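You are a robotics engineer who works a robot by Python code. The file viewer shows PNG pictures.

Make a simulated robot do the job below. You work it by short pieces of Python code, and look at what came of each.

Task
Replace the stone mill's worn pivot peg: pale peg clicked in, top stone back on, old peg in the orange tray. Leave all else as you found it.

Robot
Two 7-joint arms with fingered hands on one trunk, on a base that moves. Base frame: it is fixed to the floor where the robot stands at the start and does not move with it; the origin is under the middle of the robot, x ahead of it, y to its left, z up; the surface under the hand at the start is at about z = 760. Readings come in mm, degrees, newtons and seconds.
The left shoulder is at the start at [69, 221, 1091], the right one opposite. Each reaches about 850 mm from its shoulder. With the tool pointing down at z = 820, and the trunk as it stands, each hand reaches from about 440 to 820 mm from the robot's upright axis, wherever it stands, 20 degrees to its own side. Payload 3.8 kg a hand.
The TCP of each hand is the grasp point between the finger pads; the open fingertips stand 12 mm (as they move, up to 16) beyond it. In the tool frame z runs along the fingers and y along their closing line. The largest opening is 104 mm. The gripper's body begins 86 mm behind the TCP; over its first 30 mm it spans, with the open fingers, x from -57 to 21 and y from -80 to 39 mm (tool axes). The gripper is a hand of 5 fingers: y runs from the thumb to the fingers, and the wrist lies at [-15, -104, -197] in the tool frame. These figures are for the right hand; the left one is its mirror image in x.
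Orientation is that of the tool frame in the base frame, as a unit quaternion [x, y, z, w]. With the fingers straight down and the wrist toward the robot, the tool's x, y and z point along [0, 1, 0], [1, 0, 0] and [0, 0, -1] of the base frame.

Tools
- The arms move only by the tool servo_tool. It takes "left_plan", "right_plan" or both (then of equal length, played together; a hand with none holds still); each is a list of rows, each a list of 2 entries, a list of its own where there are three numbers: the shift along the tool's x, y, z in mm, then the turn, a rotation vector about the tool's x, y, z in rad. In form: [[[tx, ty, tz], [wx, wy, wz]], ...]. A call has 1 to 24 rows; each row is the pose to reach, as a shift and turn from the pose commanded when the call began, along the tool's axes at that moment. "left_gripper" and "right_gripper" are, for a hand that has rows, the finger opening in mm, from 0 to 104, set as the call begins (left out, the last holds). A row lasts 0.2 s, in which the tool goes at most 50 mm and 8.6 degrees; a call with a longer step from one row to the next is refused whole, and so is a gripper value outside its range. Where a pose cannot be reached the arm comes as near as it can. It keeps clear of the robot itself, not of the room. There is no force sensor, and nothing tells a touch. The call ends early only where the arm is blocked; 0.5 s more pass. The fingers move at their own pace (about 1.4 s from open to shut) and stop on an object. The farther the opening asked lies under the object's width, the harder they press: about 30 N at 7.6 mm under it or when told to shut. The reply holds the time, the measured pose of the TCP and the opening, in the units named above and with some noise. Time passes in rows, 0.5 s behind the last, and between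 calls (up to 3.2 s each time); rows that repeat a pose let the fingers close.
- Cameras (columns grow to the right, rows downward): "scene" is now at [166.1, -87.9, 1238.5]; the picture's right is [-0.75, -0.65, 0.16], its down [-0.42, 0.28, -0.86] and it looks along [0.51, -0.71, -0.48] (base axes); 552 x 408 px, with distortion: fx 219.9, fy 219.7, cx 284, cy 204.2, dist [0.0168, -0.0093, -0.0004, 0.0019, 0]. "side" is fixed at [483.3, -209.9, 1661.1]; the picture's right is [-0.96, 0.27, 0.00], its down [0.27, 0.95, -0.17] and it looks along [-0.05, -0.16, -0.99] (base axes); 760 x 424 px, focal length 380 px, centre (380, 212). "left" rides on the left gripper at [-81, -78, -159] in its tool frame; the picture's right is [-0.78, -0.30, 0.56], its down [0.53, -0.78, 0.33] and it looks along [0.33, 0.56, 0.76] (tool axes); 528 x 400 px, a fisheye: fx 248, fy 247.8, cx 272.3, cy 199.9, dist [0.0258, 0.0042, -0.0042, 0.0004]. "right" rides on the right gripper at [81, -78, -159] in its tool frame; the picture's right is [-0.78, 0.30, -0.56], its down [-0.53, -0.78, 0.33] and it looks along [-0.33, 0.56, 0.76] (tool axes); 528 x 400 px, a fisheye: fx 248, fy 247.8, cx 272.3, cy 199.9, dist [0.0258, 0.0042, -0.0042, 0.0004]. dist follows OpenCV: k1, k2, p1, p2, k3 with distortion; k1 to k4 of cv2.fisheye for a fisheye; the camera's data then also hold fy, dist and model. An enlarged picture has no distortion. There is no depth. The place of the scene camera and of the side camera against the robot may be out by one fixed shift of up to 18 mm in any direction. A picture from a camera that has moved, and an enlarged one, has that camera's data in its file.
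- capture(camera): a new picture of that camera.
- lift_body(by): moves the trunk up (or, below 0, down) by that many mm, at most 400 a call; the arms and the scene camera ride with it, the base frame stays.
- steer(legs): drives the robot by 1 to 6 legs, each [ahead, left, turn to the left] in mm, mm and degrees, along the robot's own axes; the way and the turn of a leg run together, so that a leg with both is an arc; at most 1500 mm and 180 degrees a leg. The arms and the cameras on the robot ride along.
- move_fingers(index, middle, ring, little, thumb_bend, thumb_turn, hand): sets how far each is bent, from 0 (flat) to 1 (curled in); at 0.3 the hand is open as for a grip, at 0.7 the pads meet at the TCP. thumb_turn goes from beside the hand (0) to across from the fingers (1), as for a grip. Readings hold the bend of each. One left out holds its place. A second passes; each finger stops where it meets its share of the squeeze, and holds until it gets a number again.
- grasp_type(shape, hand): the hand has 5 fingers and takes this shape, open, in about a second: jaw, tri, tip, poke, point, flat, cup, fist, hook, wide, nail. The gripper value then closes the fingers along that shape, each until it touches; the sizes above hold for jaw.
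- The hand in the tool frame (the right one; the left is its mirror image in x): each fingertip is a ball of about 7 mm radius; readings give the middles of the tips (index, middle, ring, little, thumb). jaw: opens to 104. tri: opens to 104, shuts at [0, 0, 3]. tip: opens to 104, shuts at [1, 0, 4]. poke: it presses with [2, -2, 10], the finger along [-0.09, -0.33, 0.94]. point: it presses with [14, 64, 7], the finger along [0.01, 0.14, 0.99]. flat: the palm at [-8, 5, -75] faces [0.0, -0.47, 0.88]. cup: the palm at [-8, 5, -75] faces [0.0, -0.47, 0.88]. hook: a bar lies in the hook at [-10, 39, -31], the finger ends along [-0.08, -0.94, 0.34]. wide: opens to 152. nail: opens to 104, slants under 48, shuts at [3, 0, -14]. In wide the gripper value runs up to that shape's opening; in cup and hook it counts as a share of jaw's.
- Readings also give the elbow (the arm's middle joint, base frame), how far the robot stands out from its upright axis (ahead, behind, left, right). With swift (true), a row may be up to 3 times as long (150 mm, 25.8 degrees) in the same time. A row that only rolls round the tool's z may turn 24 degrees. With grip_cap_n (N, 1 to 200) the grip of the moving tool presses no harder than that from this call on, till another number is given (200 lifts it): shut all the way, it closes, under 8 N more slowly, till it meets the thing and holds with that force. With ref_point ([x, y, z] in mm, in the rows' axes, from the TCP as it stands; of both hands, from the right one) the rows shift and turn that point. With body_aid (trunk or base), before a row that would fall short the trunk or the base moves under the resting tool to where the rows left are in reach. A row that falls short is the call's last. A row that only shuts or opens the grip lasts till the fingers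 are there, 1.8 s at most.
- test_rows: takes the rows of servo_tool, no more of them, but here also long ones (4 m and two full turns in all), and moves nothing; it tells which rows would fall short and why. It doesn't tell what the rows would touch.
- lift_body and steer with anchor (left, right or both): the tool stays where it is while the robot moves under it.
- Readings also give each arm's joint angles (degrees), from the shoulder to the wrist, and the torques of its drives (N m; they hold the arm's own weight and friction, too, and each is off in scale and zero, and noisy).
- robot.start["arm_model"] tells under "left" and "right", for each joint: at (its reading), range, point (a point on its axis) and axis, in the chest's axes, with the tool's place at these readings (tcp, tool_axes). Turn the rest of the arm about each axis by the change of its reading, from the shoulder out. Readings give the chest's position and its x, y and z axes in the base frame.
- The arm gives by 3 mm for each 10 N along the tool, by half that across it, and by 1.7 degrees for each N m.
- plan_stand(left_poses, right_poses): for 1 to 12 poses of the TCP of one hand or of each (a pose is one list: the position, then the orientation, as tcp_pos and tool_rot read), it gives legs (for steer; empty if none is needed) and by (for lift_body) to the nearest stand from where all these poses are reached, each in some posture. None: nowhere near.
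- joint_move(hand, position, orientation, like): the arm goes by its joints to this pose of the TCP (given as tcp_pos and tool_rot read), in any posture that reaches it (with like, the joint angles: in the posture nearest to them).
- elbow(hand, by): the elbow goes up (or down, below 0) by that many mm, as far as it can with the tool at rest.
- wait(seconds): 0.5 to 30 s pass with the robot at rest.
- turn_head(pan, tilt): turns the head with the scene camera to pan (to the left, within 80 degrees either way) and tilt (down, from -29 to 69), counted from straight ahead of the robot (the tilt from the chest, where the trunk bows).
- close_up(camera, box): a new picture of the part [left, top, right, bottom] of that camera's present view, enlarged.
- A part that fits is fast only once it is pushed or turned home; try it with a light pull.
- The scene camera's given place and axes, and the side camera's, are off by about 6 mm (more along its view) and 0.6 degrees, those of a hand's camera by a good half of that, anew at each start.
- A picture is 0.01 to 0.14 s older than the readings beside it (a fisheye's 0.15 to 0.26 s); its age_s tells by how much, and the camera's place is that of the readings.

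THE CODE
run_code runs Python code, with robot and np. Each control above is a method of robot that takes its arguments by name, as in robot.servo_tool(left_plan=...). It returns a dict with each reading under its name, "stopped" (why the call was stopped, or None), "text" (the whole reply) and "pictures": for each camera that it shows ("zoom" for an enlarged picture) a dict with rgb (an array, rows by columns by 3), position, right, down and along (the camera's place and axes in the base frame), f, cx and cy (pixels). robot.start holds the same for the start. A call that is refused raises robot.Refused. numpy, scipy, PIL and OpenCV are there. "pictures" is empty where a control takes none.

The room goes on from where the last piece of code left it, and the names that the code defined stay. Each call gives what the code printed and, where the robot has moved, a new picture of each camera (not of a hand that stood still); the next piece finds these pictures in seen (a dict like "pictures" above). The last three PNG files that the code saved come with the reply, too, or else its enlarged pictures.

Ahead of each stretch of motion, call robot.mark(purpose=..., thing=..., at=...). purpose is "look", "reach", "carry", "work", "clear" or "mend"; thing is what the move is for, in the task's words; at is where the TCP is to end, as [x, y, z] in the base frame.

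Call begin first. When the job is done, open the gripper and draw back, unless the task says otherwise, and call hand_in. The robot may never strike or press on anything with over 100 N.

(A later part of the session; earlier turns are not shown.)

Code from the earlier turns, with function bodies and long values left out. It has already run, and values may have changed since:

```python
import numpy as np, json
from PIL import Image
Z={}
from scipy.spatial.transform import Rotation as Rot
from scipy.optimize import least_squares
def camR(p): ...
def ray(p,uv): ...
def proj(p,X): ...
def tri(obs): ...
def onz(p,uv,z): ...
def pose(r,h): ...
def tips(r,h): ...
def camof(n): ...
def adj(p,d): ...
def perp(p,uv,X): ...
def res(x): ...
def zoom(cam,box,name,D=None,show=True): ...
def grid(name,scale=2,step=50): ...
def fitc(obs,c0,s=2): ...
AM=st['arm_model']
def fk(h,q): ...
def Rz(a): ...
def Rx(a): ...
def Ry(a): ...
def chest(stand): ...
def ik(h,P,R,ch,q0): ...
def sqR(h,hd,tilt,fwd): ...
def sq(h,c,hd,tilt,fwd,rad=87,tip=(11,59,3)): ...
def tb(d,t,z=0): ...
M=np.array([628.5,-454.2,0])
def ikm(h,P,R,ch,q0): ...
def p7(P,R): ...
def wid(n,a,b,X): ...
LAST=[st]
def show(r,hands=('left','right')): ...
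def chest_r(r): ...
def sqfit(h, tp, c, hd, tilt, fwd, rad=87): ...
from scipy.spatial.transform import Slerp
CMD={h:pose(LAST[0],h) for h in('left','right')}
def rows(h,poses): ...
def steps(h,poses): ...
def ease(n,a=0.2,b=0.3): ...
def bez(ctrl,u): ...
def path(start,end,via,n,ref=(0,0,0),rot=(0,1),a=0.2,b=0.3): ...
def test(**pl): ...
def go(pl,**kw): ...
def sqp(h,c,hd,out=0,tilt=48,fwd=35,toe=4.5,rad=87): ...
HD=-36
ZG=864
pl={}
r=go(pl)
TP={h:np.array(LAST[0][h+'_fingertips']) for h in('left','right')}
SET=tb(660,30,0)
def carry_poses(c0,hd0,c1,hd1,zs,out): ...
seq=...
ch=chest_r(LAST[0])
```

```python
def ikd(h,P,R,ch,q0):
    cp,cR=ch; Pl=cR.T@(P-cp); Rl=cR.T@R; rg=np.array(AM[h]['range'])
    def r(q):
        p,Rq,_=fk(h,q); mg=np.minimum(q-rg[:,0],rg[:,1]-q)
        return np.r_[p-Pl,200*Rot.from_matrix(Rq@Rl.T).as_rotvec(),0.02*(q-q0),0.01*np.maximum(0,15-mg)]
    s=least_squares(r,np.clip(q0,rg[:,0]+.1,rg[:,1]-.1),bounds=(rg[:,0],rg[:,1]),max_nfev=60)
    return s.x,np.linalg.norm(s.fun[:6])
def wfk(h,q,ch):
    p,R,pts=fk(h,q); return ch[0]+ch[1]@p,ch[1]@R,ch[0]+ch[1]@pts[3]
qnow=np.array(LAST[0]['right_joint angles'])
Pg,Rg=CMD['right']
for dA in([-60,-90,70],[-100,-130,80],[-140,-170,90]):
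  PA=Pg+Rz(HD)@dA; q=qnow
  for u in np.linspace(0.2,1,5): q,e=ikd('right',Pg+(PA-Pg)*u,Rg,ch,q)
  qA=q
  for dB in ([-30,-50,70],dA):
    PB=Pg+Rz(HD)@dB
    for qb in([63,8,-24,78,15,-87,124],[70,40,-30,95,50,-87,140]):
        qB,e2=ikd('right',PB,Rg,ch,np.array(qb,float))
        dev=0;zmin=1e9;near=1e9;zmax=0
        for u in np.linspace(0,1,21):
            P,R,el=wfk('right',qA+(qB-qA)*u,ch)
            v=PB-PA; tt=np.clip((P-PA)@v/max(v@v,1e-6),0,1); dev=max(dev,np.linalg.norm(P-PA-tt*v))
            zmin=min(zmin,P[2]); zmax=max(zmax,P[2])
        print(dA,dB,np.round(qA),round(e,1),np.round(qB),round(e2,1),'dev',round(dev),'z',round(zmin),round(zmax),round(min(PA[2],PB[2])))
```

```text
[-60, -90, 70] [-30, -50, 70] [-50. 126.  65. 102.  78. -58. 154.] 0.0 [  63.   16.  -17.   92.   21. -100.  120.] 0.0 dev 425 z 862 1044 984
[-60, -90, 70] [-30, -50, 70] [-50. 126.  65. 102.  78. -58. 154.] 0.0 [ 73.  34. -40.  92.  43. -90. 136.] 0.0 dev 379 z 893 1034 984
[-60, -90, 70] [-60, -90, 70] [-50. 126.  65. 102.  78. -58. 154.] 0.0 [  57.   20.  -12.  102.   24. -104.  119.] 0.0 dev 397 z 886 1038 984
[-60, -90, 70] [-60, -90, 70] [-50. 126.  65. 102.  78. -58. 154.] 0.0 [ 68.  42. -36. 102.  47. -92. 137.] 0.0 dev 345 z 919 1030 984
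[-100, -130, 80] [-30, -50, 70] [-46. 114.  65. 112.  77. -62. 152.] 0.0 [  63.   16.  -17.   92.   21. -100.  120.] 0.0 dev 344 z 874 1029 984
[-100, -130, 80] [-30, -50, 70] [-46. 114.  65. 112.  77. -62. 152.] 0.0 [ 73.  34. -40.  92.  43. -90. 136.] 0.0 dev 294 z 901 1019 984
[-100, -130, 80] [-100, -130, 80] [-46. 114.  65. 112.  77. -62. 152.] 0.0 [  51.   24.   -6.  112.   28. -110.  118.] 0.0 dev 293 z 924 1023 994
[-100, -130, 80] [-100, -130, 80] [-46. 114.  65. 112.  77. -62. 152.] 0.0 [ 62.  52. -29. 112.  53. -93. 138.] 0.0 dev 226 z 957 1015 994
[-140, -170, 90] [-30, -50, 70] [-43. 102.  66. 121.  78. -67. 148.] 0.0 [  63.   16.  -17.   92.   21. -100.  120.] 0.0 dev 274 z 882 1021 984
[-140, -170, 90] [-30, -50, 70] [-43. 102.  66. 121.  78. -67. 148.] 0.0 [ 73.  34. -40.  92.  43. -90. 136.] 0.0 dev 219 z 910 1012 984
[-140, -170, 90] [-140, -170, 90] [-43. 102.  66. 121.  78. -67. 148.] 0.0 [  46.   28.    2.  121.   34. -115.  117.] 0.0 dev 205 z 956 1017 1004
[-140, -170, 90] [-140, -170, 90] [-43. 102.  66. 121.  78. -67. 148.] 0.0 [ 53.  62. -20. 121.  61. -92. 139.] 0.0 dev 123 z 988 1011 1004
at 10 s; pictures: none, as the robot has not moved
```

```python
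dA=[-150,-190,100];dB=[-50,-70,80]
PA=Pg+Rz(HD)@dA;PB=Pg+Rz(HD)@dB;q=qnow
for u in np.linspace(0.2,1,5): q,e=ikd('right',Pg+(PA-Pg)*u,Rg,ch,q)
qA=q;qB,e2=ikd('right',PB,Rg,ch,np.array([72,45,-40,98,52,-88,140.]))
print(np.round(qA),np.round(qB),e,e2)
for u in np.linspace(0,1,9):
    P,R,el=wfk('right',qA+(qB-qA)*u,ch); v=PB-PA; tt=np.clip((P-PA)@v/(v@v),0,1)
    print(round(np.linalg.norm(P-PA-tt*v)),np.round(P),np.round(Rz(HD).T@(P+R@TP['right'][1]-M)),np.round(el))
robot.mark(purpose='mend',thing='top stone',at=[float(x) for x in PB])
pl={'right':path(CMD['right'],(PA,Rg),[Pg+Rz(HD)@[-40,-70,70]],8)}
print(steps('right',pl['right']))
r=go(pl)
try:
    r=robot.joint_move(hand='right',position=[float(x) for x in PB],orientation=[float(x) for x in Rot.from_matrix(Rg).as_quat()],like=[float(x) for x in qB])
    CMD['right']=(PB,Rg); show(r); print(r['right_elbow'])
except robot.Refused as ex: print('refused',ex)
```

```text
[-42.  98.  68. 123.  79. -70. 145.] [ 75.  41. -43.  98.  49. -90. 139.] 0.001957636765941343 0.0010859566034303889
0 [ 366. -553. 1014.] [-134. -290.  959.] [-104. -582. 1121.]
80 [ 333. -626. 1015.] [-127. -371.  960.] [-134. -575. 1102.]
136 [ 306. -675. 1002.] [-127. -424.  944.] [-149. -569. 1070.]
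164 [ 299. -698.  978.] [-126. -444.  917.] [-146. -565. 1033.]
163 [ 316. -696.  952.] [-115. -428.  888.] [-123. -563.  998.]
142 [ 358. -672.  937.] [ -95. -382.  871.] [ -83. -563.  973.]
111 [ 413. -629.  939.] [ -71. -315.  873.] [ -31. -563.  964.]
63 [ 469. -574.  959.] [ -49. -241.  897.] [  26. -560.  974.]
0 [ 517. -515.  994.] [ -34. -170.  939.] [  82. -551. 1004.]
(np.float64(44.2), np.float64(0.0))
t 12.5 stopped None
right [363.5, -555.3, 1014.1] [0.86, -0.186, 0.392, -0.269] gap 152.1 q [-33.1, 98.0, 59.2, 122.5, 80.2, -69.1, 144.0] 
   tq [8.72, 8.06, 7.96, -2.16, -0.71, 0.45, -0.05] bend [0.19, 0.18, 0.19, 0.26, 0.12, 0.19] 
   tips [[7.9, 73.0, -3.9], [-11.4, 80.1, -0.7], [-29.7, 75.0, -5.9], [-43.9, 59.5, -20.2], [98.3, -55.4, -61.2]]
    right off cmd [-2.08 -2.34 -0.32] rot [-0.03 -0.02  0.09]
t 17.2 stopped None
left [652.6, -415.7, 914.4] [0.355, 0.806, -0.446, 0.16] gap 154.4 q [81.4, 6.5, -51.0, 56.2, 43.8, -70.1, 117.3] 
   tq [18.63, -1.45, 4.03, 3.96, -0.26, 0.87, -0.05] bend [0.19, 0.18, 0.19, 0.26, 0.0, 0.21] 
   tips [[-8.4, 73.8, -4.7], [11.6, 79.8, -1.0], [29.3, 74.4, -7.0], [44.0, 59.3, -19.7], [-99.5, -55.9, -62.2]]
right [514.9, -515.9, 994.7] [0.86, -0.186, 0.393, -0.269] gap 152.9 q [75.4, 42.0, -43.8, 98.2, 49.7, -89.3, 139.6] 
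   tq [14.15, 3.26, 7.25, 2.38, -0.68, 0.49, -0.07] bend [0.19, 0.18, 0.19, 0.26, 0.1, 0.19] 
   tips [[7.9, 73.0, -3.9], [-11.4, 80.1, -0.7], [-29.7, 75.0, -5.9], [-44.3, 58.9, -19.6], [99.2, -56.0, -61.7]]
[82.7, -553.4, 1010.2]
at 17 s; pictures: scene, right, side
```

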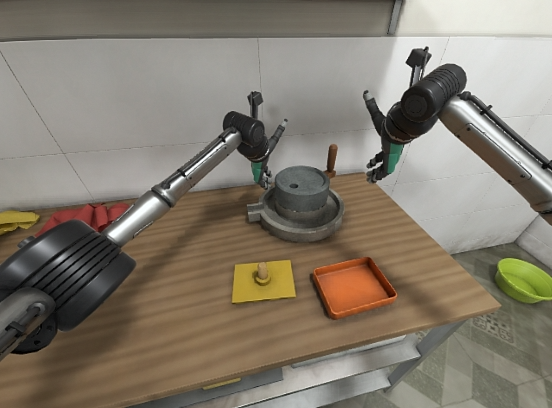

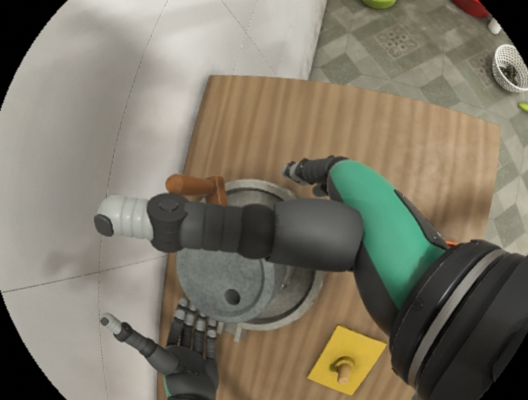

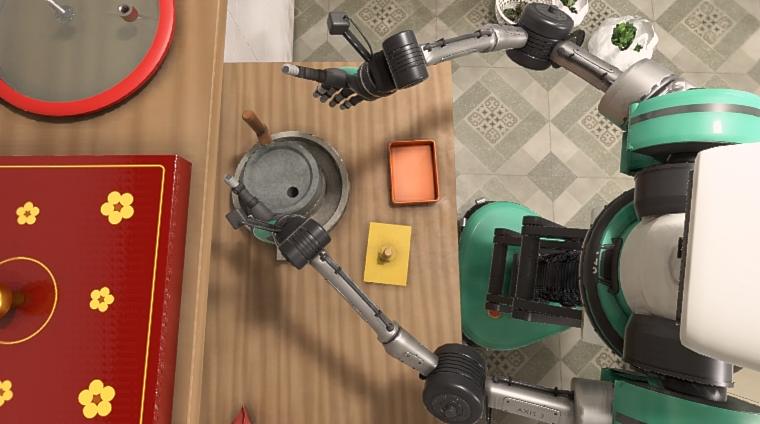

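```python
TP={h:np.array(LAST[0][h+'_fingertips']) for h in('left','right')}
TP['left'][0]=[-7.9,73.0,-3.9]
t=test(**{h:[sqp(h,c,hd,out=-10) for c,hd in seq] for h in('left','right')})
if 'every row is in reach' in t['text']:
    pl={'right':path(CMD['right'],sqp('right',M+[0,0,ZG],HD,out=6),[M+Rz(HD)@[10,-112,0]+[0,0,880]],7,ref=TP['right'][1],b=.45),
        'left':path(CMD['left'],sqp('left',M+[0,0,ZG],HD,out=6),[],7)}
    robot.mark(purpose='reach',thing='top stone',at=[float(x) for x in pl['right'][-1][0]])
    r=go(pl); PRE=r
    zoom('scene',[250,150,355,230],'scene_a')
    zoom('right',[160,120,360,390],'right_a')
    zoom('left',[170,130,400,390],'left_a')
```

```text
left max step (np.float64(132.0), np.float64(2.4))
right max step (np.float64(133.3), np.float64(2.4))
every row is in reach
left fingertips at the last pose, as now bent (base frame): [[688.0, -71.0, 806.0], [677.0, -68.0, 789.0], [658.0, -66.0, 785.0], [634.0, -63.0, 793.0], [680.0, -115.0, 968.0]]
right fingertips at the last pose, as now bent (base frame): [[657.0, -219.0, 805.0], [645.0, -218.0, 788.0], [627.0, -213.0, 784.0], [604.0, -205.0, 792.0], [667.0, -176.0, 968.0]]
t 19.5 stopped None
right [603.4, -480.1, 913.9] [0.86, -0.186, 0.393, -0.269] gap 153.0 q [75.7, 27.4, -52.1, 80.0, 40.1, -78.5, 140.4] 
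   tq [16.75, 1.89, 6.85, 3.33, -0.78, 0.54, -0.02] bend [0.19, 0.18, 0.19, 0.26, 0.1, 0.19] 
   tips [[7.9, 73.0, -3.9], [-11.4, 80.1, -0.7], [-29.7, 75.0, -5.9], [-44.3, 58.9, -19.6], [99.2, -56.0, -61.7]]
left [644.9, -421.6, 914.9] [0.355, 0.806, -0.446, 0.16] gap 154.4 q [81.5, 5.7, -51.2, 56.6, 43.2, -70.5, 118.4] 
   tq [18.67, -1.82, 3.59, 4.1, -0.41, 0.71, 0.03] bend [0.19, 0.18, 0.19, 0.26, 0.0, 0.21] 
   tips [[-8.4, 73.8, -4.7], [11.6, 79.8, -1.0], [29.3, 74.4, -7.0], [44.0, 59.3, -19.7], [-99.5, -55.9, -62.2]]
    right off cmd [-0.2   0.57 -0.77] rot [-0.05 -0.12  0.06]
    left off cmd [-1.08  0.93  0.59] rot [ 0.19 -0.19  0.03]
at 20 s; pictures: scene, right, left, side, scene_a.png, right_a.png, left_a.png
```

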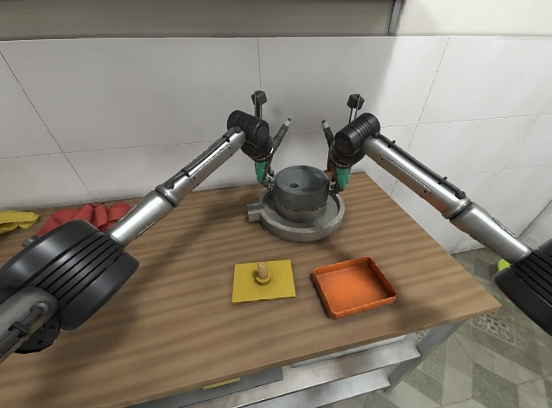

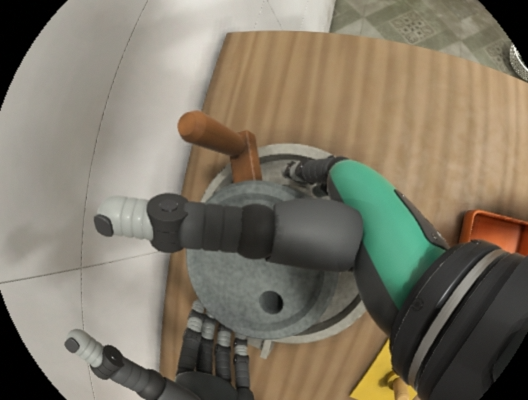

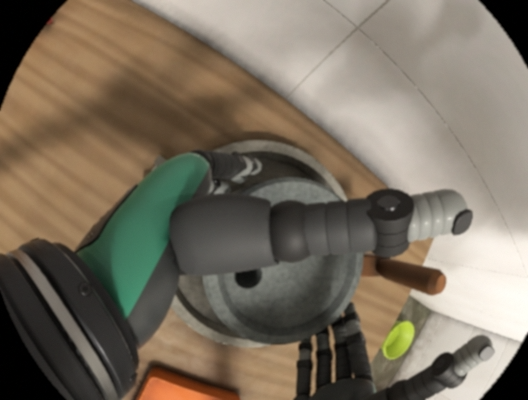

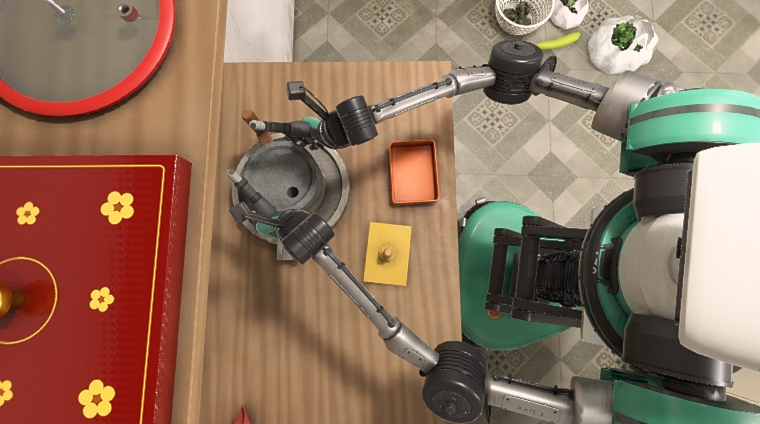

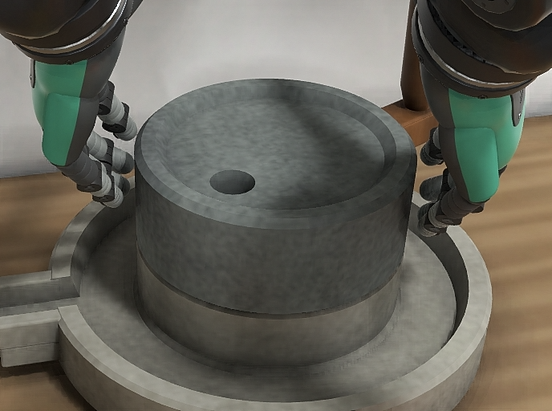

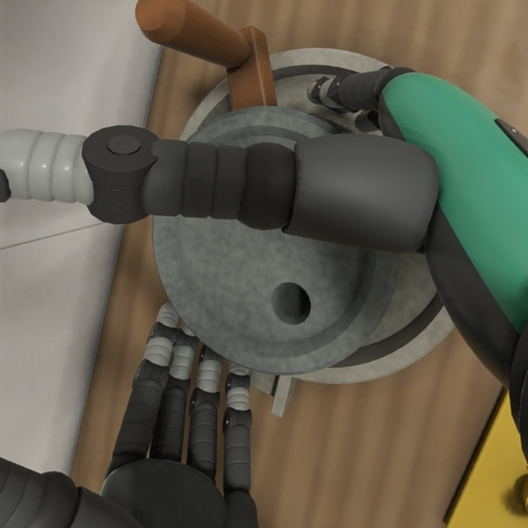

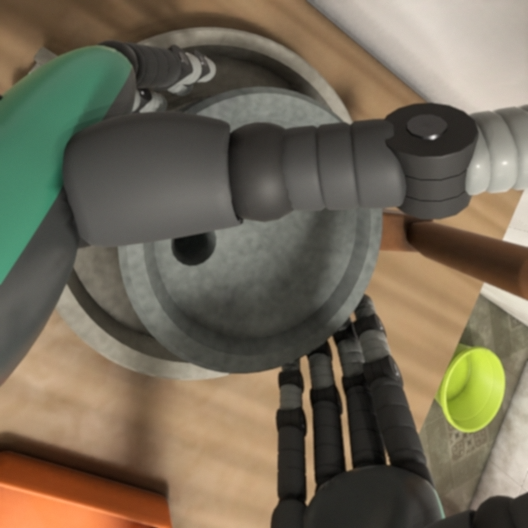

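```python
print(onz(Z['right_a'],(291,303),887.3),onz(Z['left_a'],(194,245),887.3),'was 611.2 -417.4')
print(tri([(Z['right_a'],(291,303)),(Z['left_a'],(194,245))]))
print(fitc({'right_a':[(153,230),(178,315),(230,360),(285,374),(340,360),(250,107),(200,125)]},[628,-454,888,80],s=1))
for n,pts in{'right_a':[(153,230),(178,315),(230,360),(285,374),(340,360),(250,107),(200,125)],'left_a':[(119,255),(150,325),(200,362),(260,373),(330,338),(370,285),(382,225),(260,87),(200,99)]}.items():
    W=np.array([onz(Z[n],uv,889.5)[:2] for uv in pts])
    s=least_squares(lambda x:np.linalg.norm(W-x[:2],axis=1)-x[2],[628,-454,80]); print(n,s.x,np.abs(s.fun).max(),Rz(HD).T@np.r_[s.x[:2]-M[:2],0])
for h in('left','right'):
    print(h,(tips(PRE,h)[:4]-M)@Rz(HD))
def wrench(h,r,r0):
    # end force from the change of drive torques (same pose)
    q=np.array(r[h+'_joint angles']); ch=chest_r(r); J=np.zeros((6,7)); P0,R0,_=wfk(h,q,ch); ref=TP[h][:4].mean(0)
    for i in range(7):
        dq=np.zeros(7);dq[i]=0.01;P,R,_=wfk(h,q+dq,ch)
        J[:3,i]=((P+R@ref)-(P0+R0@ref))/1000/np.radians(.01); J[3:,i]=Rot.from_matrix(R@R0.T).as_rotvec()/np.radians(.01)
    dt=np.array(r[h+'_joint torques'])-np.array(r0[h+'_joint torques'])
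    return np.linalg.lstsq(J[:3].T,dt,rcond=None)[0]
```

```text
[ 610.7  -419.58  887.3 ] [ 610.07 -418.29  887.3 ] was 611.2 -417.4
(array([ 610.42, -418.89,  886.6 ]), [0.6, 0.6])
(array([ 538.5, -511.3, 1096.8,    0. ]), np.float64(2.650366129929397e-07))
right_a [ 627.87 -456.36   77.88] 0.9843857798777549 [ 0.77 -2.12  0.  ]
left_a [ 630.29 -456.87   82.31] 1.3852441892531289 [ 3.02 -1.11  0.  ]
left [[ 26.37  91.78 877.65]
 [ 13.92  92.14 860.49]
 [ -5.19  91.49 856.89]
 [-28.42  88.95 864.59]]
right [[ 26.98 -90.07 876.17]
 [ 15.31 -91.54 859.  ]
 [ -3.82 -90.5  854.42]
 [-27.8  -88.05 863.3 ]]
at 20 s; pictures: none, as the robot has not moved
```

```python
def both(seq):
    return {h:[sqp(h,c,hd,out=o) for c,hd,o in seq] for h in('left','right')}
def state(r,c,hd,r0=None):
    for h in('left','right'):
        w=(tips(r,h)[:4]-np.r_[c[:2],0])@Rz(hd); print(h,'tips f',w[:,0],'r',np.hypot(w[:,0],w[:,1]),'z',w[:,2])
        P,R=pose(r,h); print('   give (hand frame)',Rz(hd).T@(P-CMD[h][0]),Rz(hd).T@np.degrees(Rot.from_matrix(R@CMD[h][1].T).as_rotvec()))
        if r0: print('   force by hand',Rz(hd).T@wrench(h,r,r0))
C=M+[0,0,ZG]
pl=both([(C,HD,o) for o in(2,-1,-4,-7,-9)])
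robot.mark(purpose='reach',thing='top stone',at=[float(x) for x in pl['right'][-1][0]])
r=go(pl); state(r,M,HD,PRE)
zoom('scene',[250,150,355,230],'scene_a')
```

```text
t 21.0 stopped None
left [639.4, -430.4, 913.3] [0.355, 0.809, -0.44, 0.162] gap 154.9 q [81.9, 4.0, -51.8, 55.4, 41.7, -70.6, 119.5] 
   tq [18.31, -7.83, 3.71, 6.53, 1.57, 1.61, 0.02] bend [0.18, 0.18, 0.19, 0.26, 0.0, 0.21] 
   tips [[-8.4, 73.8, -4.7], [11.3, 78.9, -0.8], [29.2, 75.4, -5.7], [49.1, 59.4, -20.3], [-99.5, -55.9, -62.2]]
right [609.4, -469.7, 913.8] [0.862, -0.188, 0.389, -0.263] gap 155.1 q [76.5, 25.3, -52.7, 78.1, 39.0, -79.1, 140.9] 
   tq [18.0, -2.23, 6.36, 5.32, 0.04, 1.87, 0.02] bend [0.17, 0.17, 0.18, 0.26, 0.09, 0.19] 
   tips [[7.7, 75.8, -5.5], [-11.2, 81.0, -1.2], [-28.4, 75.5, -6.4], [-46.1, 58.6, -20.5], [99.2, -56.0, -61.7]]
    left off cmd [ 2.23  4.26 -1.01] rot [ 0.81 -0.56  0.37]
    right off cmd [-3.02 -1.16 -0.87] rot [-0.53  0.56 -0.24]
left tips f [ 26.73  14.25  -3.83 -32.46] r [86.33 83.06 81.77 85.67] z [876.72 860.18 854.73 861.04]
   give (hand frame) [-0.7   4.76 -1.01] [0.99 0.02 0.37]
   force by hand [ 0.21 -7.93 -0.08]
right tips f [ 25.42  13.78  -4.61 -31.55] r [85.76 82.61 80.29 83.2 ] z [875.77 859.43 855.79 863.68]
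   give (hand frame) [-1.76 -2.72 -0.87] [-0.76  0.14 -0.24]
   force by hand [1.07 6.38 0.63]
at 21 s; pictures: scene, right, left, side, scene_a.png
```

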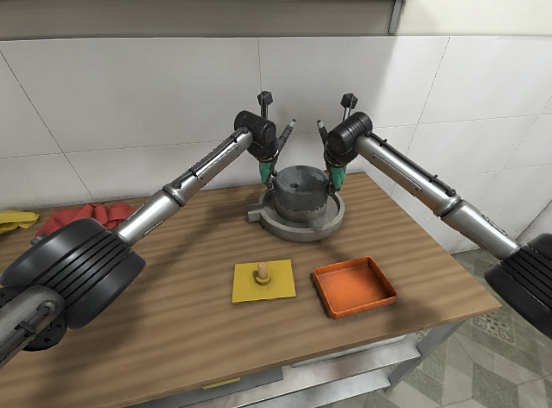

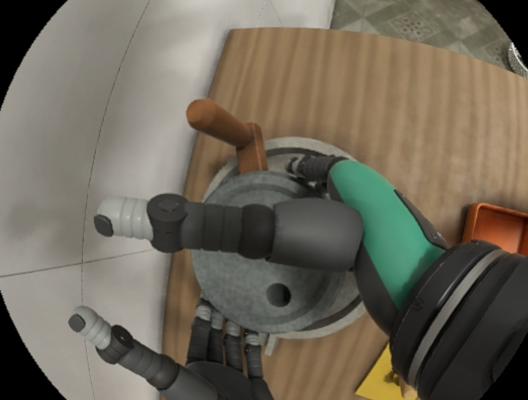

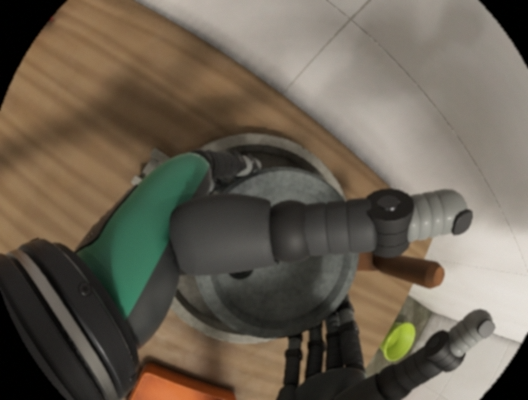

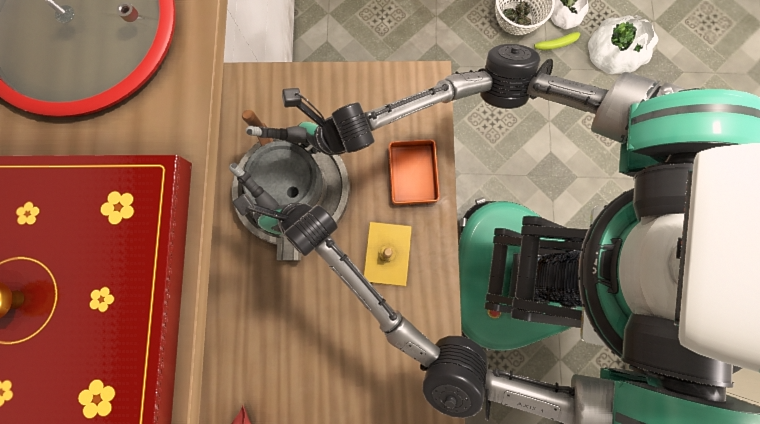

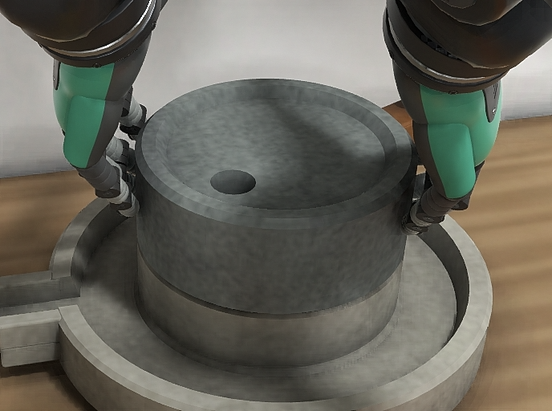

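```python
pl=both([(C,HD,o) for o in(-12,-15,-18,-21)])
robot.mark(purpose='reach',thing='top stone',at=[float(x) for x in pl['right'][-1][0]])
r=go(pl); state(r,M,HD,PRE)
zoom('scene',[250,150,355,230],'scene_a')
```

```text
t 22.3 stopped None
left [636.9, -433.9, 914.5] [0.352, 0.815, -0.43, 0.165] gap 154.0 q [82.6, 2.8, -52.4, 54.4, 40.5, -71.4, 120.6] 
   tq [18.04, -15.88, 3.43, 10.51, 3.69, 3.33, -0.12] bend [0.18, 0.17, 0.17, 0.24, 0.0, 0.21] 
   tips [[-8.8, 75.3, -5.4], [11.4, 81.9, -2.0], [28.6, 78.5, -8.8], [44.4, 61.2, -22.5], [-99.5, -55.9, -62.2]]
right [613.9, -468.6, 914.3] [0.866, -0.193, 0.387, -0.251] gap 154.5 q [77.5, 23.6, -53.4, 76.6, 37.7, -80.5, 141.4] 
   tq [18.6, -11.49, 5.86, 9.09, 2.04, 4.28, 0.03] bend [0.18, 0.15, 0.16, 0.22, 0.09, 0.19] 
   tips [[7.7, 74.5, -5.0], [-10.4, 83.1, -0.9], [-29.9, 77.6, -7.5], [-51.6, 62.3, -22.7], [99.2, -56.0, -61.7]]
    left off cmd [ 6.79 10.47  0.19] rot [ 1.87 -0.98  1.23]
    right off cmd [-5.57 -9.77 -0.37] rot [-1.57  1.35 -1.12]
left tips f [ 26.27  13.62  -4.74 -29.99] r [84.72 82.94 83.05 84.18] z [878.62 861.26 857.33 866.3 ]
   give (hand frame) [-0.66 12.46  0.19] [2.09 0.3  1.23]
   force by hand [  2.18 -19.01  -0.34]
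right tips f [ 27.25  17.39  -3.5  -33.57] r [83.02 82.66 80.21 84.96] z [878.07 860.31 856.13 861.36]
   give (hand frame) [  1.23 -11.18  -0.37] [-2.06  0.17 -1.12]
   force by hand [ 2.32 20.08  0.07]
at 22 s; pictures: scene, right, left, side, scene_a.png
```

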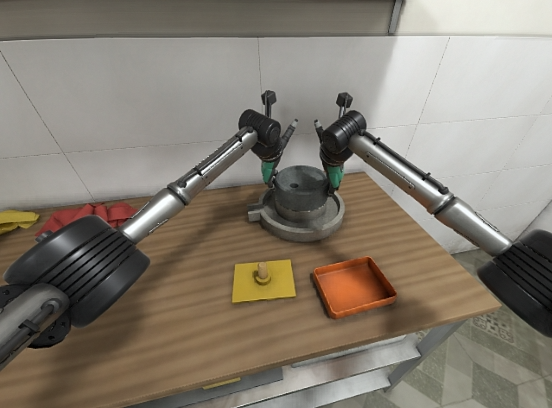

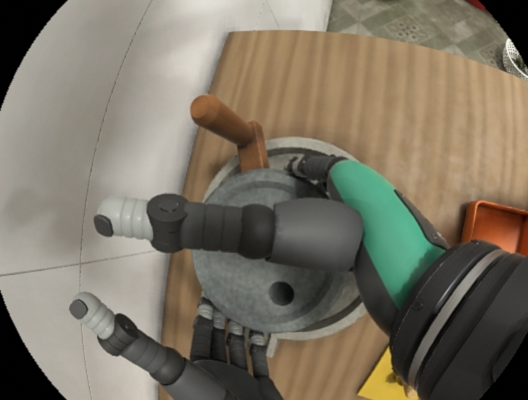

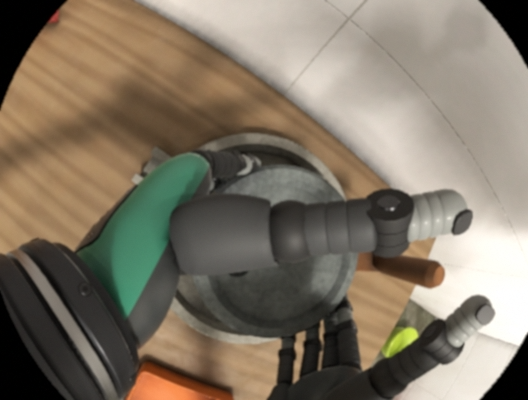

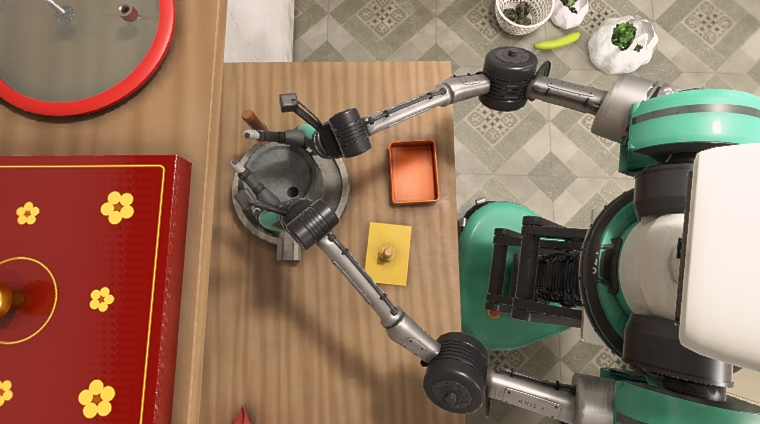

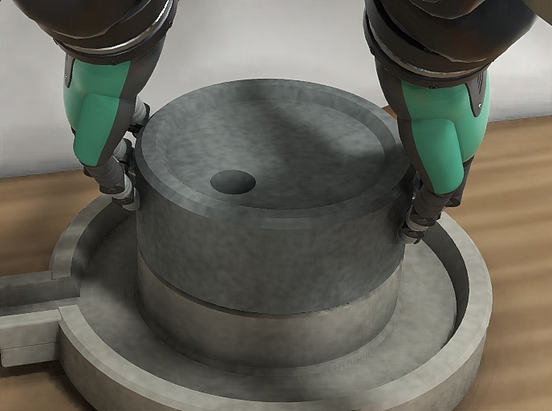

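```python
TILT=51
def both(seq,tilt=None):
    return {h:[sqp(h,c,hd,out=o,tilt=tilt or TILT) for c,hd,o in seq] for h in('left','right')}
OUT=-29
a=both([(C,HD,-24)],49.2); b=both([(C,HD,-27)],50.2); c=both([(C,HD,OUT)]+[(C+[0,0,z],HD,OUT) for z in(3,7,11,15,18)])
pl={h:a[h]+b[h]+c[h] for h in a}
t=test(**pl)
if 'every row is in reach' in t['text']:
    robot.mark(purpose='carry',thing='top stone',at=[float(x) for x in pl['right'][-1][0]])
    r=go(pl); state(r,M,HD,PRE)
    zoom('scene',[250,150,355,230],'scene_b')
```

```text
left max step (np.float64(4.0), np.float64(1.2))
right max step (np.float64(4.0), np.float64(1.2))
every row is in reach
left fingertips at the last pose, as now bent (base frame): [[684.0, -424.0, 896.0], [675.0, -416.0, 879.0], [661.0, -404.0, 873.0], [639.0, -391.0, 882.0], [660.0, -454.0, 1060.0]]
right fingertips at the last pose, as now bent (base frame): [[617.0, -517.0, 894.0], [608.0, -511.0, 876.0], [591.0, -500.0, 872.0], [569.0, -482.0, 878.0], [639.0, -485.0, 1059.0]]
t 24.4 stopped None
left [638.2, -433.8, 925.7] [0.353, 0.809, -0.446, 0.15] gap 157.2 q [83.0, 3.1, -50.3, 54.5, 42.7, -72.3, 118.7] 
   tq [27.16, -22.38, 5.83, 16.17, 4.94, 6.25, 0.0] bend [0.14, 0.15, 0.15, 0.25, 0.0, 0.21] 
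   tips [[-7.2, 79.3, -8.7], [9.0, 84.4, -4.3], [28.7, 79.9, -8.7], [50.9, 60.6, -20.8], [-99.5, -55.9, -62.2]]
right [613.4, -467.6, 923.7] [0.862, -0.188, 0.383, -0.273] gap 154.0 q [77.9, 24.6, -52.5, 77.3, 40.8, -80.0, 140.1] 
   tq [27.66, -16.99, 10.91, 15.5, 2.36, 7.63, 0.07] bend [0.17, 0.15, 0.15, 0.23, 0.09, 0.19] 
   tips [[10.3, 77.1, -5.3], [-11.2, 85.1, -4.6], [-29.2, 81.1, -8.9], [-44.8, 61.1, -22.2], [99.2, -56.0, -61.7]]
    left off cmd [12.78 14.02 -8.87] rot [ 2.82 -0.41  1.52]
    right off cmd [ -7.89 -14.29 -11.21] rot [-1.3   2.53 -1.3 ]
left tips f [ 26.83  17.15  -2.68 -33.23] r [88.51 85.53 82.61 83.23] z [885.76 871.14 865.38 871.63]
   give (hand frame) [ 2.1  18.85 -8.87] [2.52 1.33 1.52]
   force by hand [  5.28 -26.88  11.87]
right tips f [ 30.11  15.53  -2.66 -28.54] r [83.58 83.28 81.09 80.85] z [884.99 867.69 862.5  873.51]
   give (hand frame) [  2.01 -16.2  -11.21] [-2.54  1.28 -1.3 ]
   force by hand [ 2.02 28.29 14.36]
at 25 s; pictures: scene, right, left, side, scene_b.png
```

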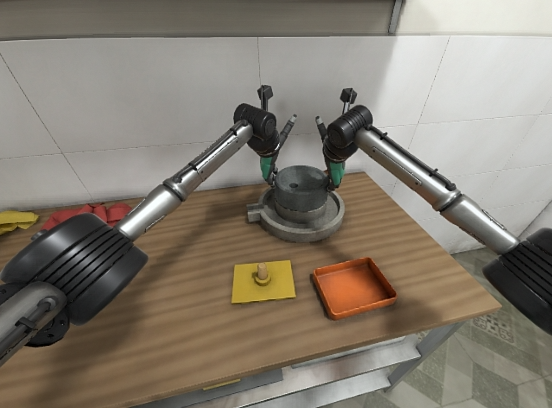

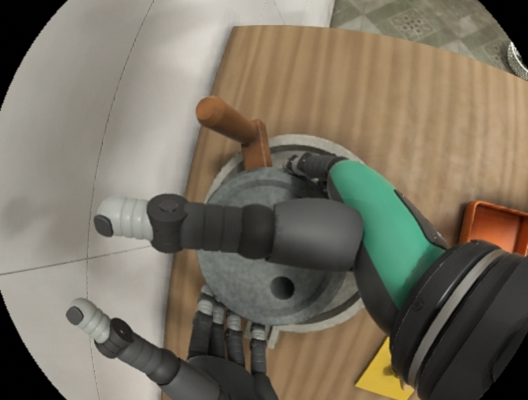

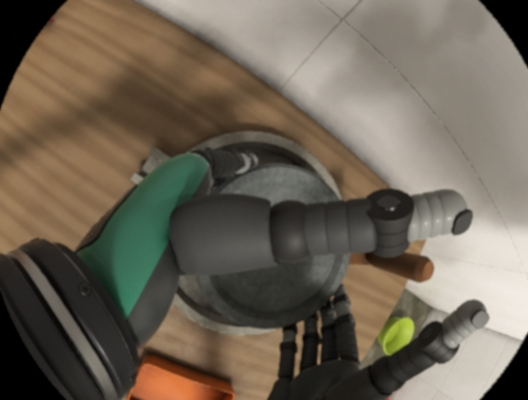

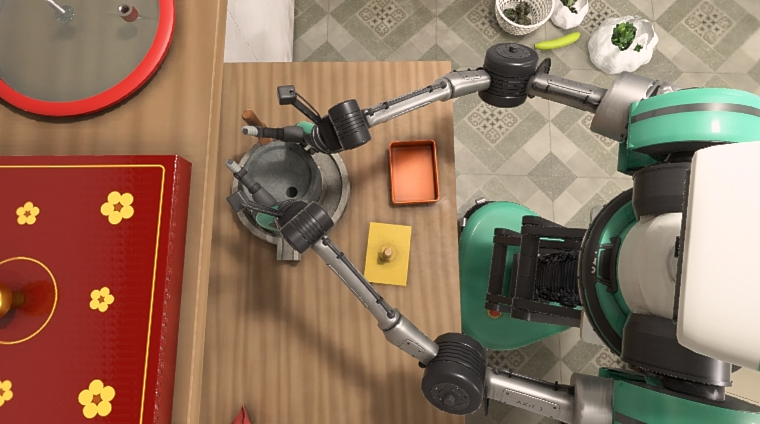

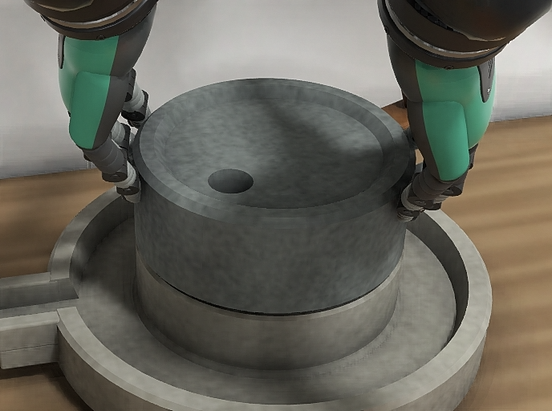

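```python
R1=r; Z['right_1']=dict(seen['right']); Z['left_1']=dict(seen['left']); Z['scene_1']=Z['scene_b']
zoom('right',[160,80,360,340],'right_b1',show=False)
pl=both([(C+[0,0,z],HD,OUT) for z in(21,25,29,32)])
robot.mark(purpose='carry',thing='top stone',at=[float(x) for x in pl['right'][-1][0]])
r=go(pl); state(r,M,HD,PRE)
zoom('scene',[250,150,355,230],'scene_b')
zoom('right',[160,80,360,340],'right_b2',show=False)
Image.fromarray(np.hstack([Z['right_b1']['rgb'],Z['right_b2']['rgb']])).save('cmp.png')
```

```text
t 25.8 stopped None
left [635.7, -435.5, 939.5] [0.354, 0.806, -0.449, 0.153] gap 153.5 q [83.8, 3.1, -49.7, 55.2, 43.0, -73.5, 118.7] 
   tq [25.91, -21.13, 6.04, 15.07, 4.93, 5.51, 0.01] bend [0.2, 0.14, 0.14, 0.22, 0.0, 0.21] 
   tips [[-8.2, 73.4, -3.8], [12.3, 86.8, -4.3], [29.1, 82.2, -10.4], [46.0, 62.0, -23.4], [-99.5, -55.9, -62.2]]
right [613.8, -467.2, 936.3] [0.863, -0.188, 0.381, -0.273] gap 151.6 q [79.0, 24.2, -51.9, 77.1, 41.3, -81.5, 139.6] 
   tq [28.4, -17.04, 10.68, 14.36, 2.11, 7.9, 0.08] bend [0.22, 0.15, 0.15, 0.24, 0.09, 0.19] 
   tips [[9.0, 71.0, -2.8], [-11.0, 85.8, -2.9], [-27.2, 80.0, -9.7], [-45.1, 59.8, -22.9], [99.2, -56.0, -61.7]]
    left off cmd [10.28 12.32 -9.07] rot [ 2.28 -0.66  1.42]
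    right off cmd [ -7.49 -13.89 -12.61] rot [-1.3   2.77 -1.22]
left tips f [ 27.06  14.92  -3.24 -30.22] r [78.5  83.44 82.28 82.15] z [901.04 881.5  878.2  888.24]
   give (hand frame) [ 1.08 16.01 -9.07] [2.23 0.8  1.42]
   force by hand [  3.06 -25.22  10.87]
right tips f [ 27.91  16.66  -1.77 -29.57] r [76.59 82.35 80.55 80.44] z [899.23 879.09 877.47 887.35]
   give (hand frame) [  2.1  -15.64 -12.61] [-2.68  1.48 -1.22]
   force by hand [ 5.79 29.23 13.73]
at 26 s; pictures: scene, right, left, side, scene_b.png, cmp.png
```

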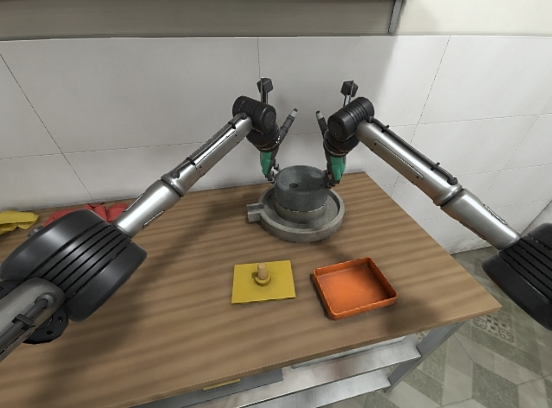

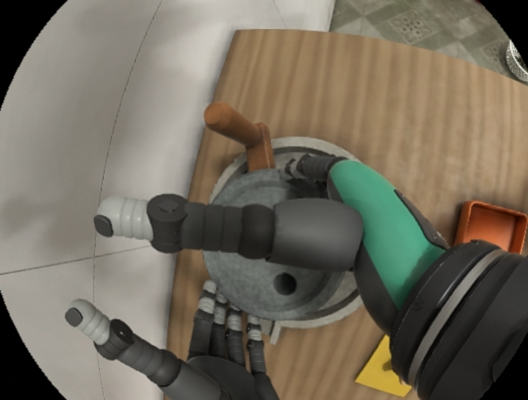

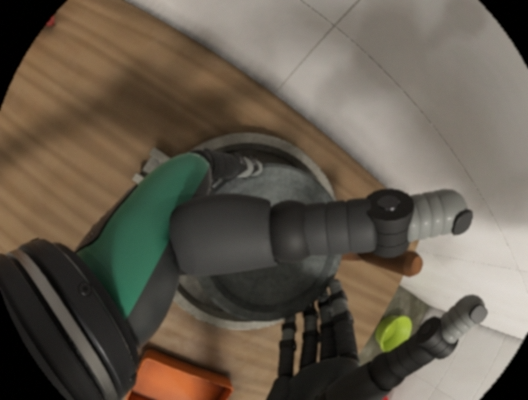

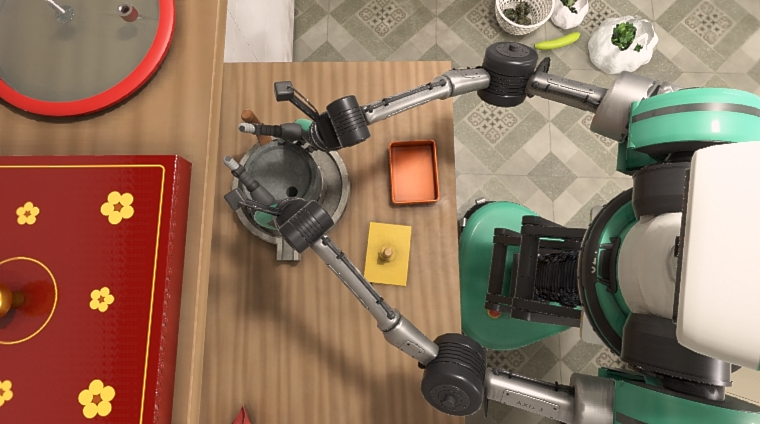

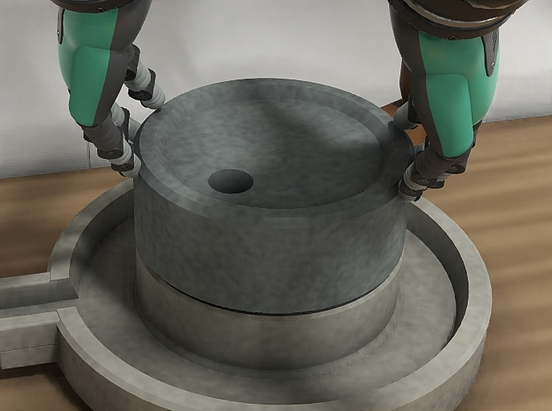

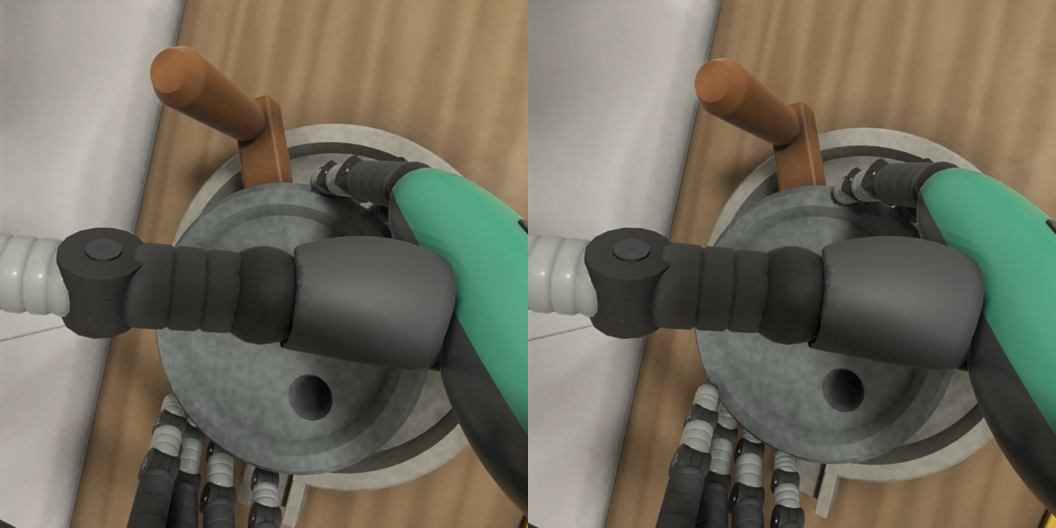

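```python
ZG=854; C=M+[0,0,ZG]
def sq2(h,c,hd,out,tilt=None,fwd=35):
    if tilt is None: tilt=52+5*np.clip(-out/47,0,1.2)
    return sqp(h,c,hd,out=out,tilt=tilt,toe=6,fwd=fwd)
for h in('left','right'):
    sqp(h,C,HD,0,tilt=53,toe=7); print(sqp.info[0],sqp.info[1][:,2])
sq_=[(888,-22,51),(883,-12,51.3),(881,-3,51.6),(877,4,52),(868,6,52),(858,6,52),(854,3,52)]+[(854,o,None) for o in(-2,-8,-15,-22,-29,-36,-42,-47)]
pl={h:[sq2(h,M+[0,0,z],HD,o,t) for z,o,t in sq_] for h in('left','right')}
t=test(**pl)
if 'every row is in reach' in t['text']:
    robot.mark(purpose='mend',thing='top stone',at=[float(x) for x in pl['right'][-1][0]])
    r=go(pl); state(r,M,HD,PRE)
    zoom('scene',[250,150,355,230],'scene_b')
```

```text
[ 2.48 -0.25 -2.33  0.1 ] [12.7  -4.36 -8.02 -0.32]
[ 2.61 -0.03 -2.64  0.06] [13.04 -4.25 -8.85  0.06]
left max step (np.float64(11.3), np.float64(1.5))
right max step (np.float64(11.3), np.float64(1.5))
every row is in reach
left fingertips at the last pose, as now bent (base frame): [[672.0, -439.0, 868.0], [668.0, -427.0, 847.0], [653.0, -417.0, 843.0], [629.0, -403.0, 853.0], [656.0, -455.0, 1034.0]]
right fingertips at the last pose, as now bent (base frame): [[630.0, -499.0, 869.0], [617.0, -498.0, 848.0], [603.0, -489.0, 844.0], [582.0, -470.0, 854.0], [639.0, -481.0, 1034.0]]
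t 29.3 stopped None
left [633.6, -431.4, 914.2] [0.351, 0.799, -0.463, 0.156] gap 156.4 q [80.2, 4.3, -50.1, 56.3, 42.6, -69.4, 118.9] 
   tq [13.34, -32.89, -0.06, 15.27, 9.19, 5.47, 0.1] bend [0.15, 0.14, 0.14, 0.23, 0.0, 0.21] 
   tips [[-9.4, 80.0, -9.4], [5.9, 86.2, -5.5], [25.1, 81.4, -9.4], [44.0, 62.0, -22.0], [-99.5, -55.9, -62.2]]
right [610.9, -464.2, 911.2] [0.855, -0.181, 0.395, -0.281] gap 156.0 q [75.0, 25.2, -51.8, 78.1, 39.5, -76.7, 140.2] 
   tq [16.82, -28.0, 3.17, 15.81, 6.5, 8.69, 0.2] bend [0.15, 0.14, 0.15, 0.24, 0.08, 0.19] 
   tips [[8.3, 78.7, -8.2], [-11.5, 86.4, -4.9], [-22.4, 80.5, -10.4], [-44.3, 61.1, -22.3], [99.2, -56.0, -61.7]]
    left off cmd [17.52 25.67  3.48] rot [ 4.7  -2.79  3.27]
    right off cmd [-16.3  -22.6    0.15] rot [-4.53  3.9  -2.74]
left tips f [ 24.62  16.21  -2.97 -31.25] r [86.81 84.97 81.57 82.29] z [874.1  859.37 853.41 861.37]
   give (hand frame) [-0.92 31.06  3.48] [5.44 0.51 3.27]
   force by hand [  7.56 -42.81  -8.01]
right tips f [ 25.21  13.44  -0.1  -30.57] r [82.4  81.1  79.28 79.49] z [871.18 853.25 853.59 859.42]
   give (hand frame) [  0.1  -27.86   0.15] [-5.96  0.49 -2.74]
   force by hand [ 5.35 45.69 -5.21]
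at 29 s; pictures: scene, right, left, side, scene_b.png
```

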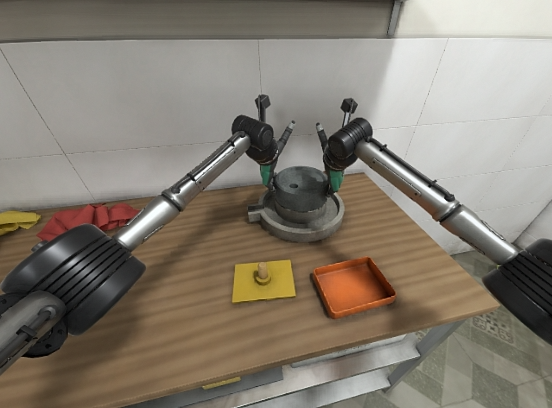

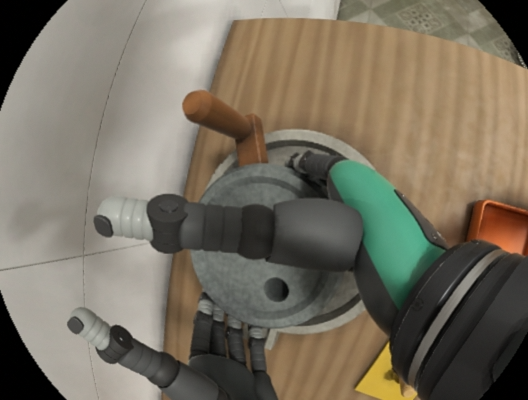

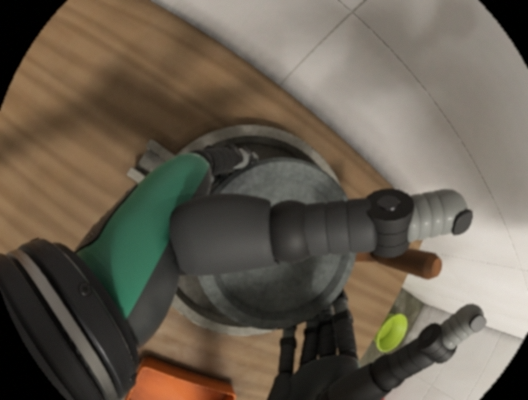

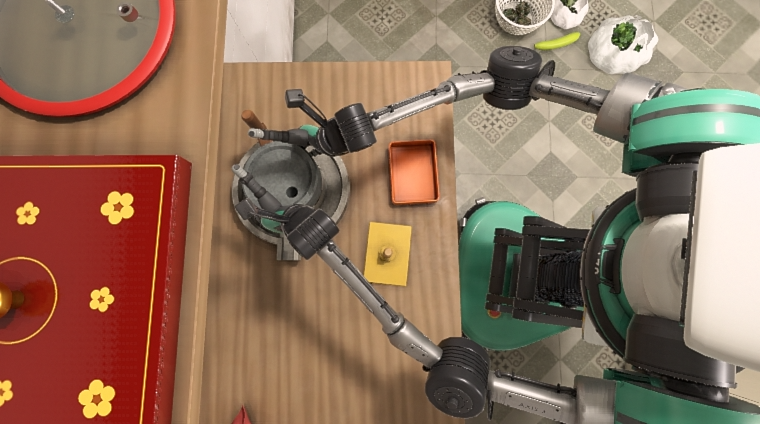

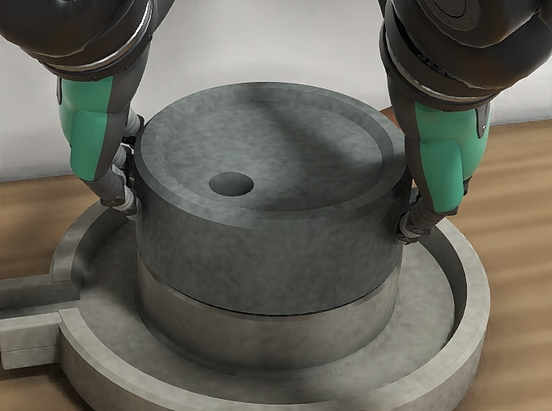

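```python
OUT=-47
pl={h:[sq2(h,C+[0,0,z],HD,OUT,fwd=35+min(1,z/20)) for z in(4,10,16,21,26,31,35)] for h in('left','right')}
robot.mark(purpose='carry',thing='top stone',at=[float(x) for x in pl['right'][-1][0]])
r=go(pl); state(r,M,HD,PRE)
zoom('scene',[250,150,355,230],'scene_b')
zoom('right',[160,80,360,340],'right_b1',show=False);zoom('left',[170,130,450,360],'left_b1',show=False)
Image.fromarray(np.hstack([Z['right_b1']['rgb'],Z['left_b1']['rgb']])).save('cmp.png')
```

```text
t 31.1 stopped None
left [634.5, -435.5, 933.8] [0.35, 0.797, -0.47, 0.147] gap 158.1 q [81.8, 4.1, -48.3, 56.6, 44.2, -71.8, 118.1] 
   tq [27.44, -34.14, 5.33, 22.28, 9.03, 8.15, -0.17] bend [0.12, 0.12, 0.11, 0.2, 0.0, 0.21] 
   tips [[-9.1, 81.6, -9.5], [9.6, 89.7, -7.1], [28.4, 84.7, -11.7], [45.3, 64.6, -23.6], [-99.5, -55.9, -62.2]]
right [616.4, -464.9, 931.0] [0.85, -0.184, 0.396, -0.295] gap 156.8 q [76.8, 25.6, -51.1, 79.0, 42.0, -78.1, 140.3] 
   tq [31.12, -29.47, 11.0, 21.73, 5.08, 11.52, -0.01] bend [0.14, 0.12, 0.11, 0.19, 0.08, 0.19] 
   tips [[10.4, 81.0, -9.8], [-15.2, 90.3, -7.4], [-27.5, 84.4, -12.2], [-45.8, 64.6, -23.4], [99.2, -56.0, -61.7]]
    left off cmd [ 19.26  21.06 -11.63] rot [ 4.8  -0.8   2.68]
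    right off cmd [-10.05 -23.95 -14.75] rot [-2.19  4.14 -2.54]
left tips f [ 28.23  16.94  -2.37 -28.94] r [85.32 84.34 81.28 80.82] z [891.09 874.09 869.1  878.7 ]
   give (hand frame) [  3.2   28.36 -11.63] [4.35 2.17 2.68]
   force by hand [  4.28 -42.92  13.97]
right tips f [ 31.81  15.34   0.95 -26.38] r [83.65 81.17 78.44 76.96] z [889.48 867.78 867.11 875.33]
   give (hand frame) [  5.95 -25.28 -14.75] [-4.21  2.06 -2.54]
   force by hand [ 3.94 47.27 17.61]
at 31 s; pictures: scene, right, left, side, scene_b.png, cmp.png
```

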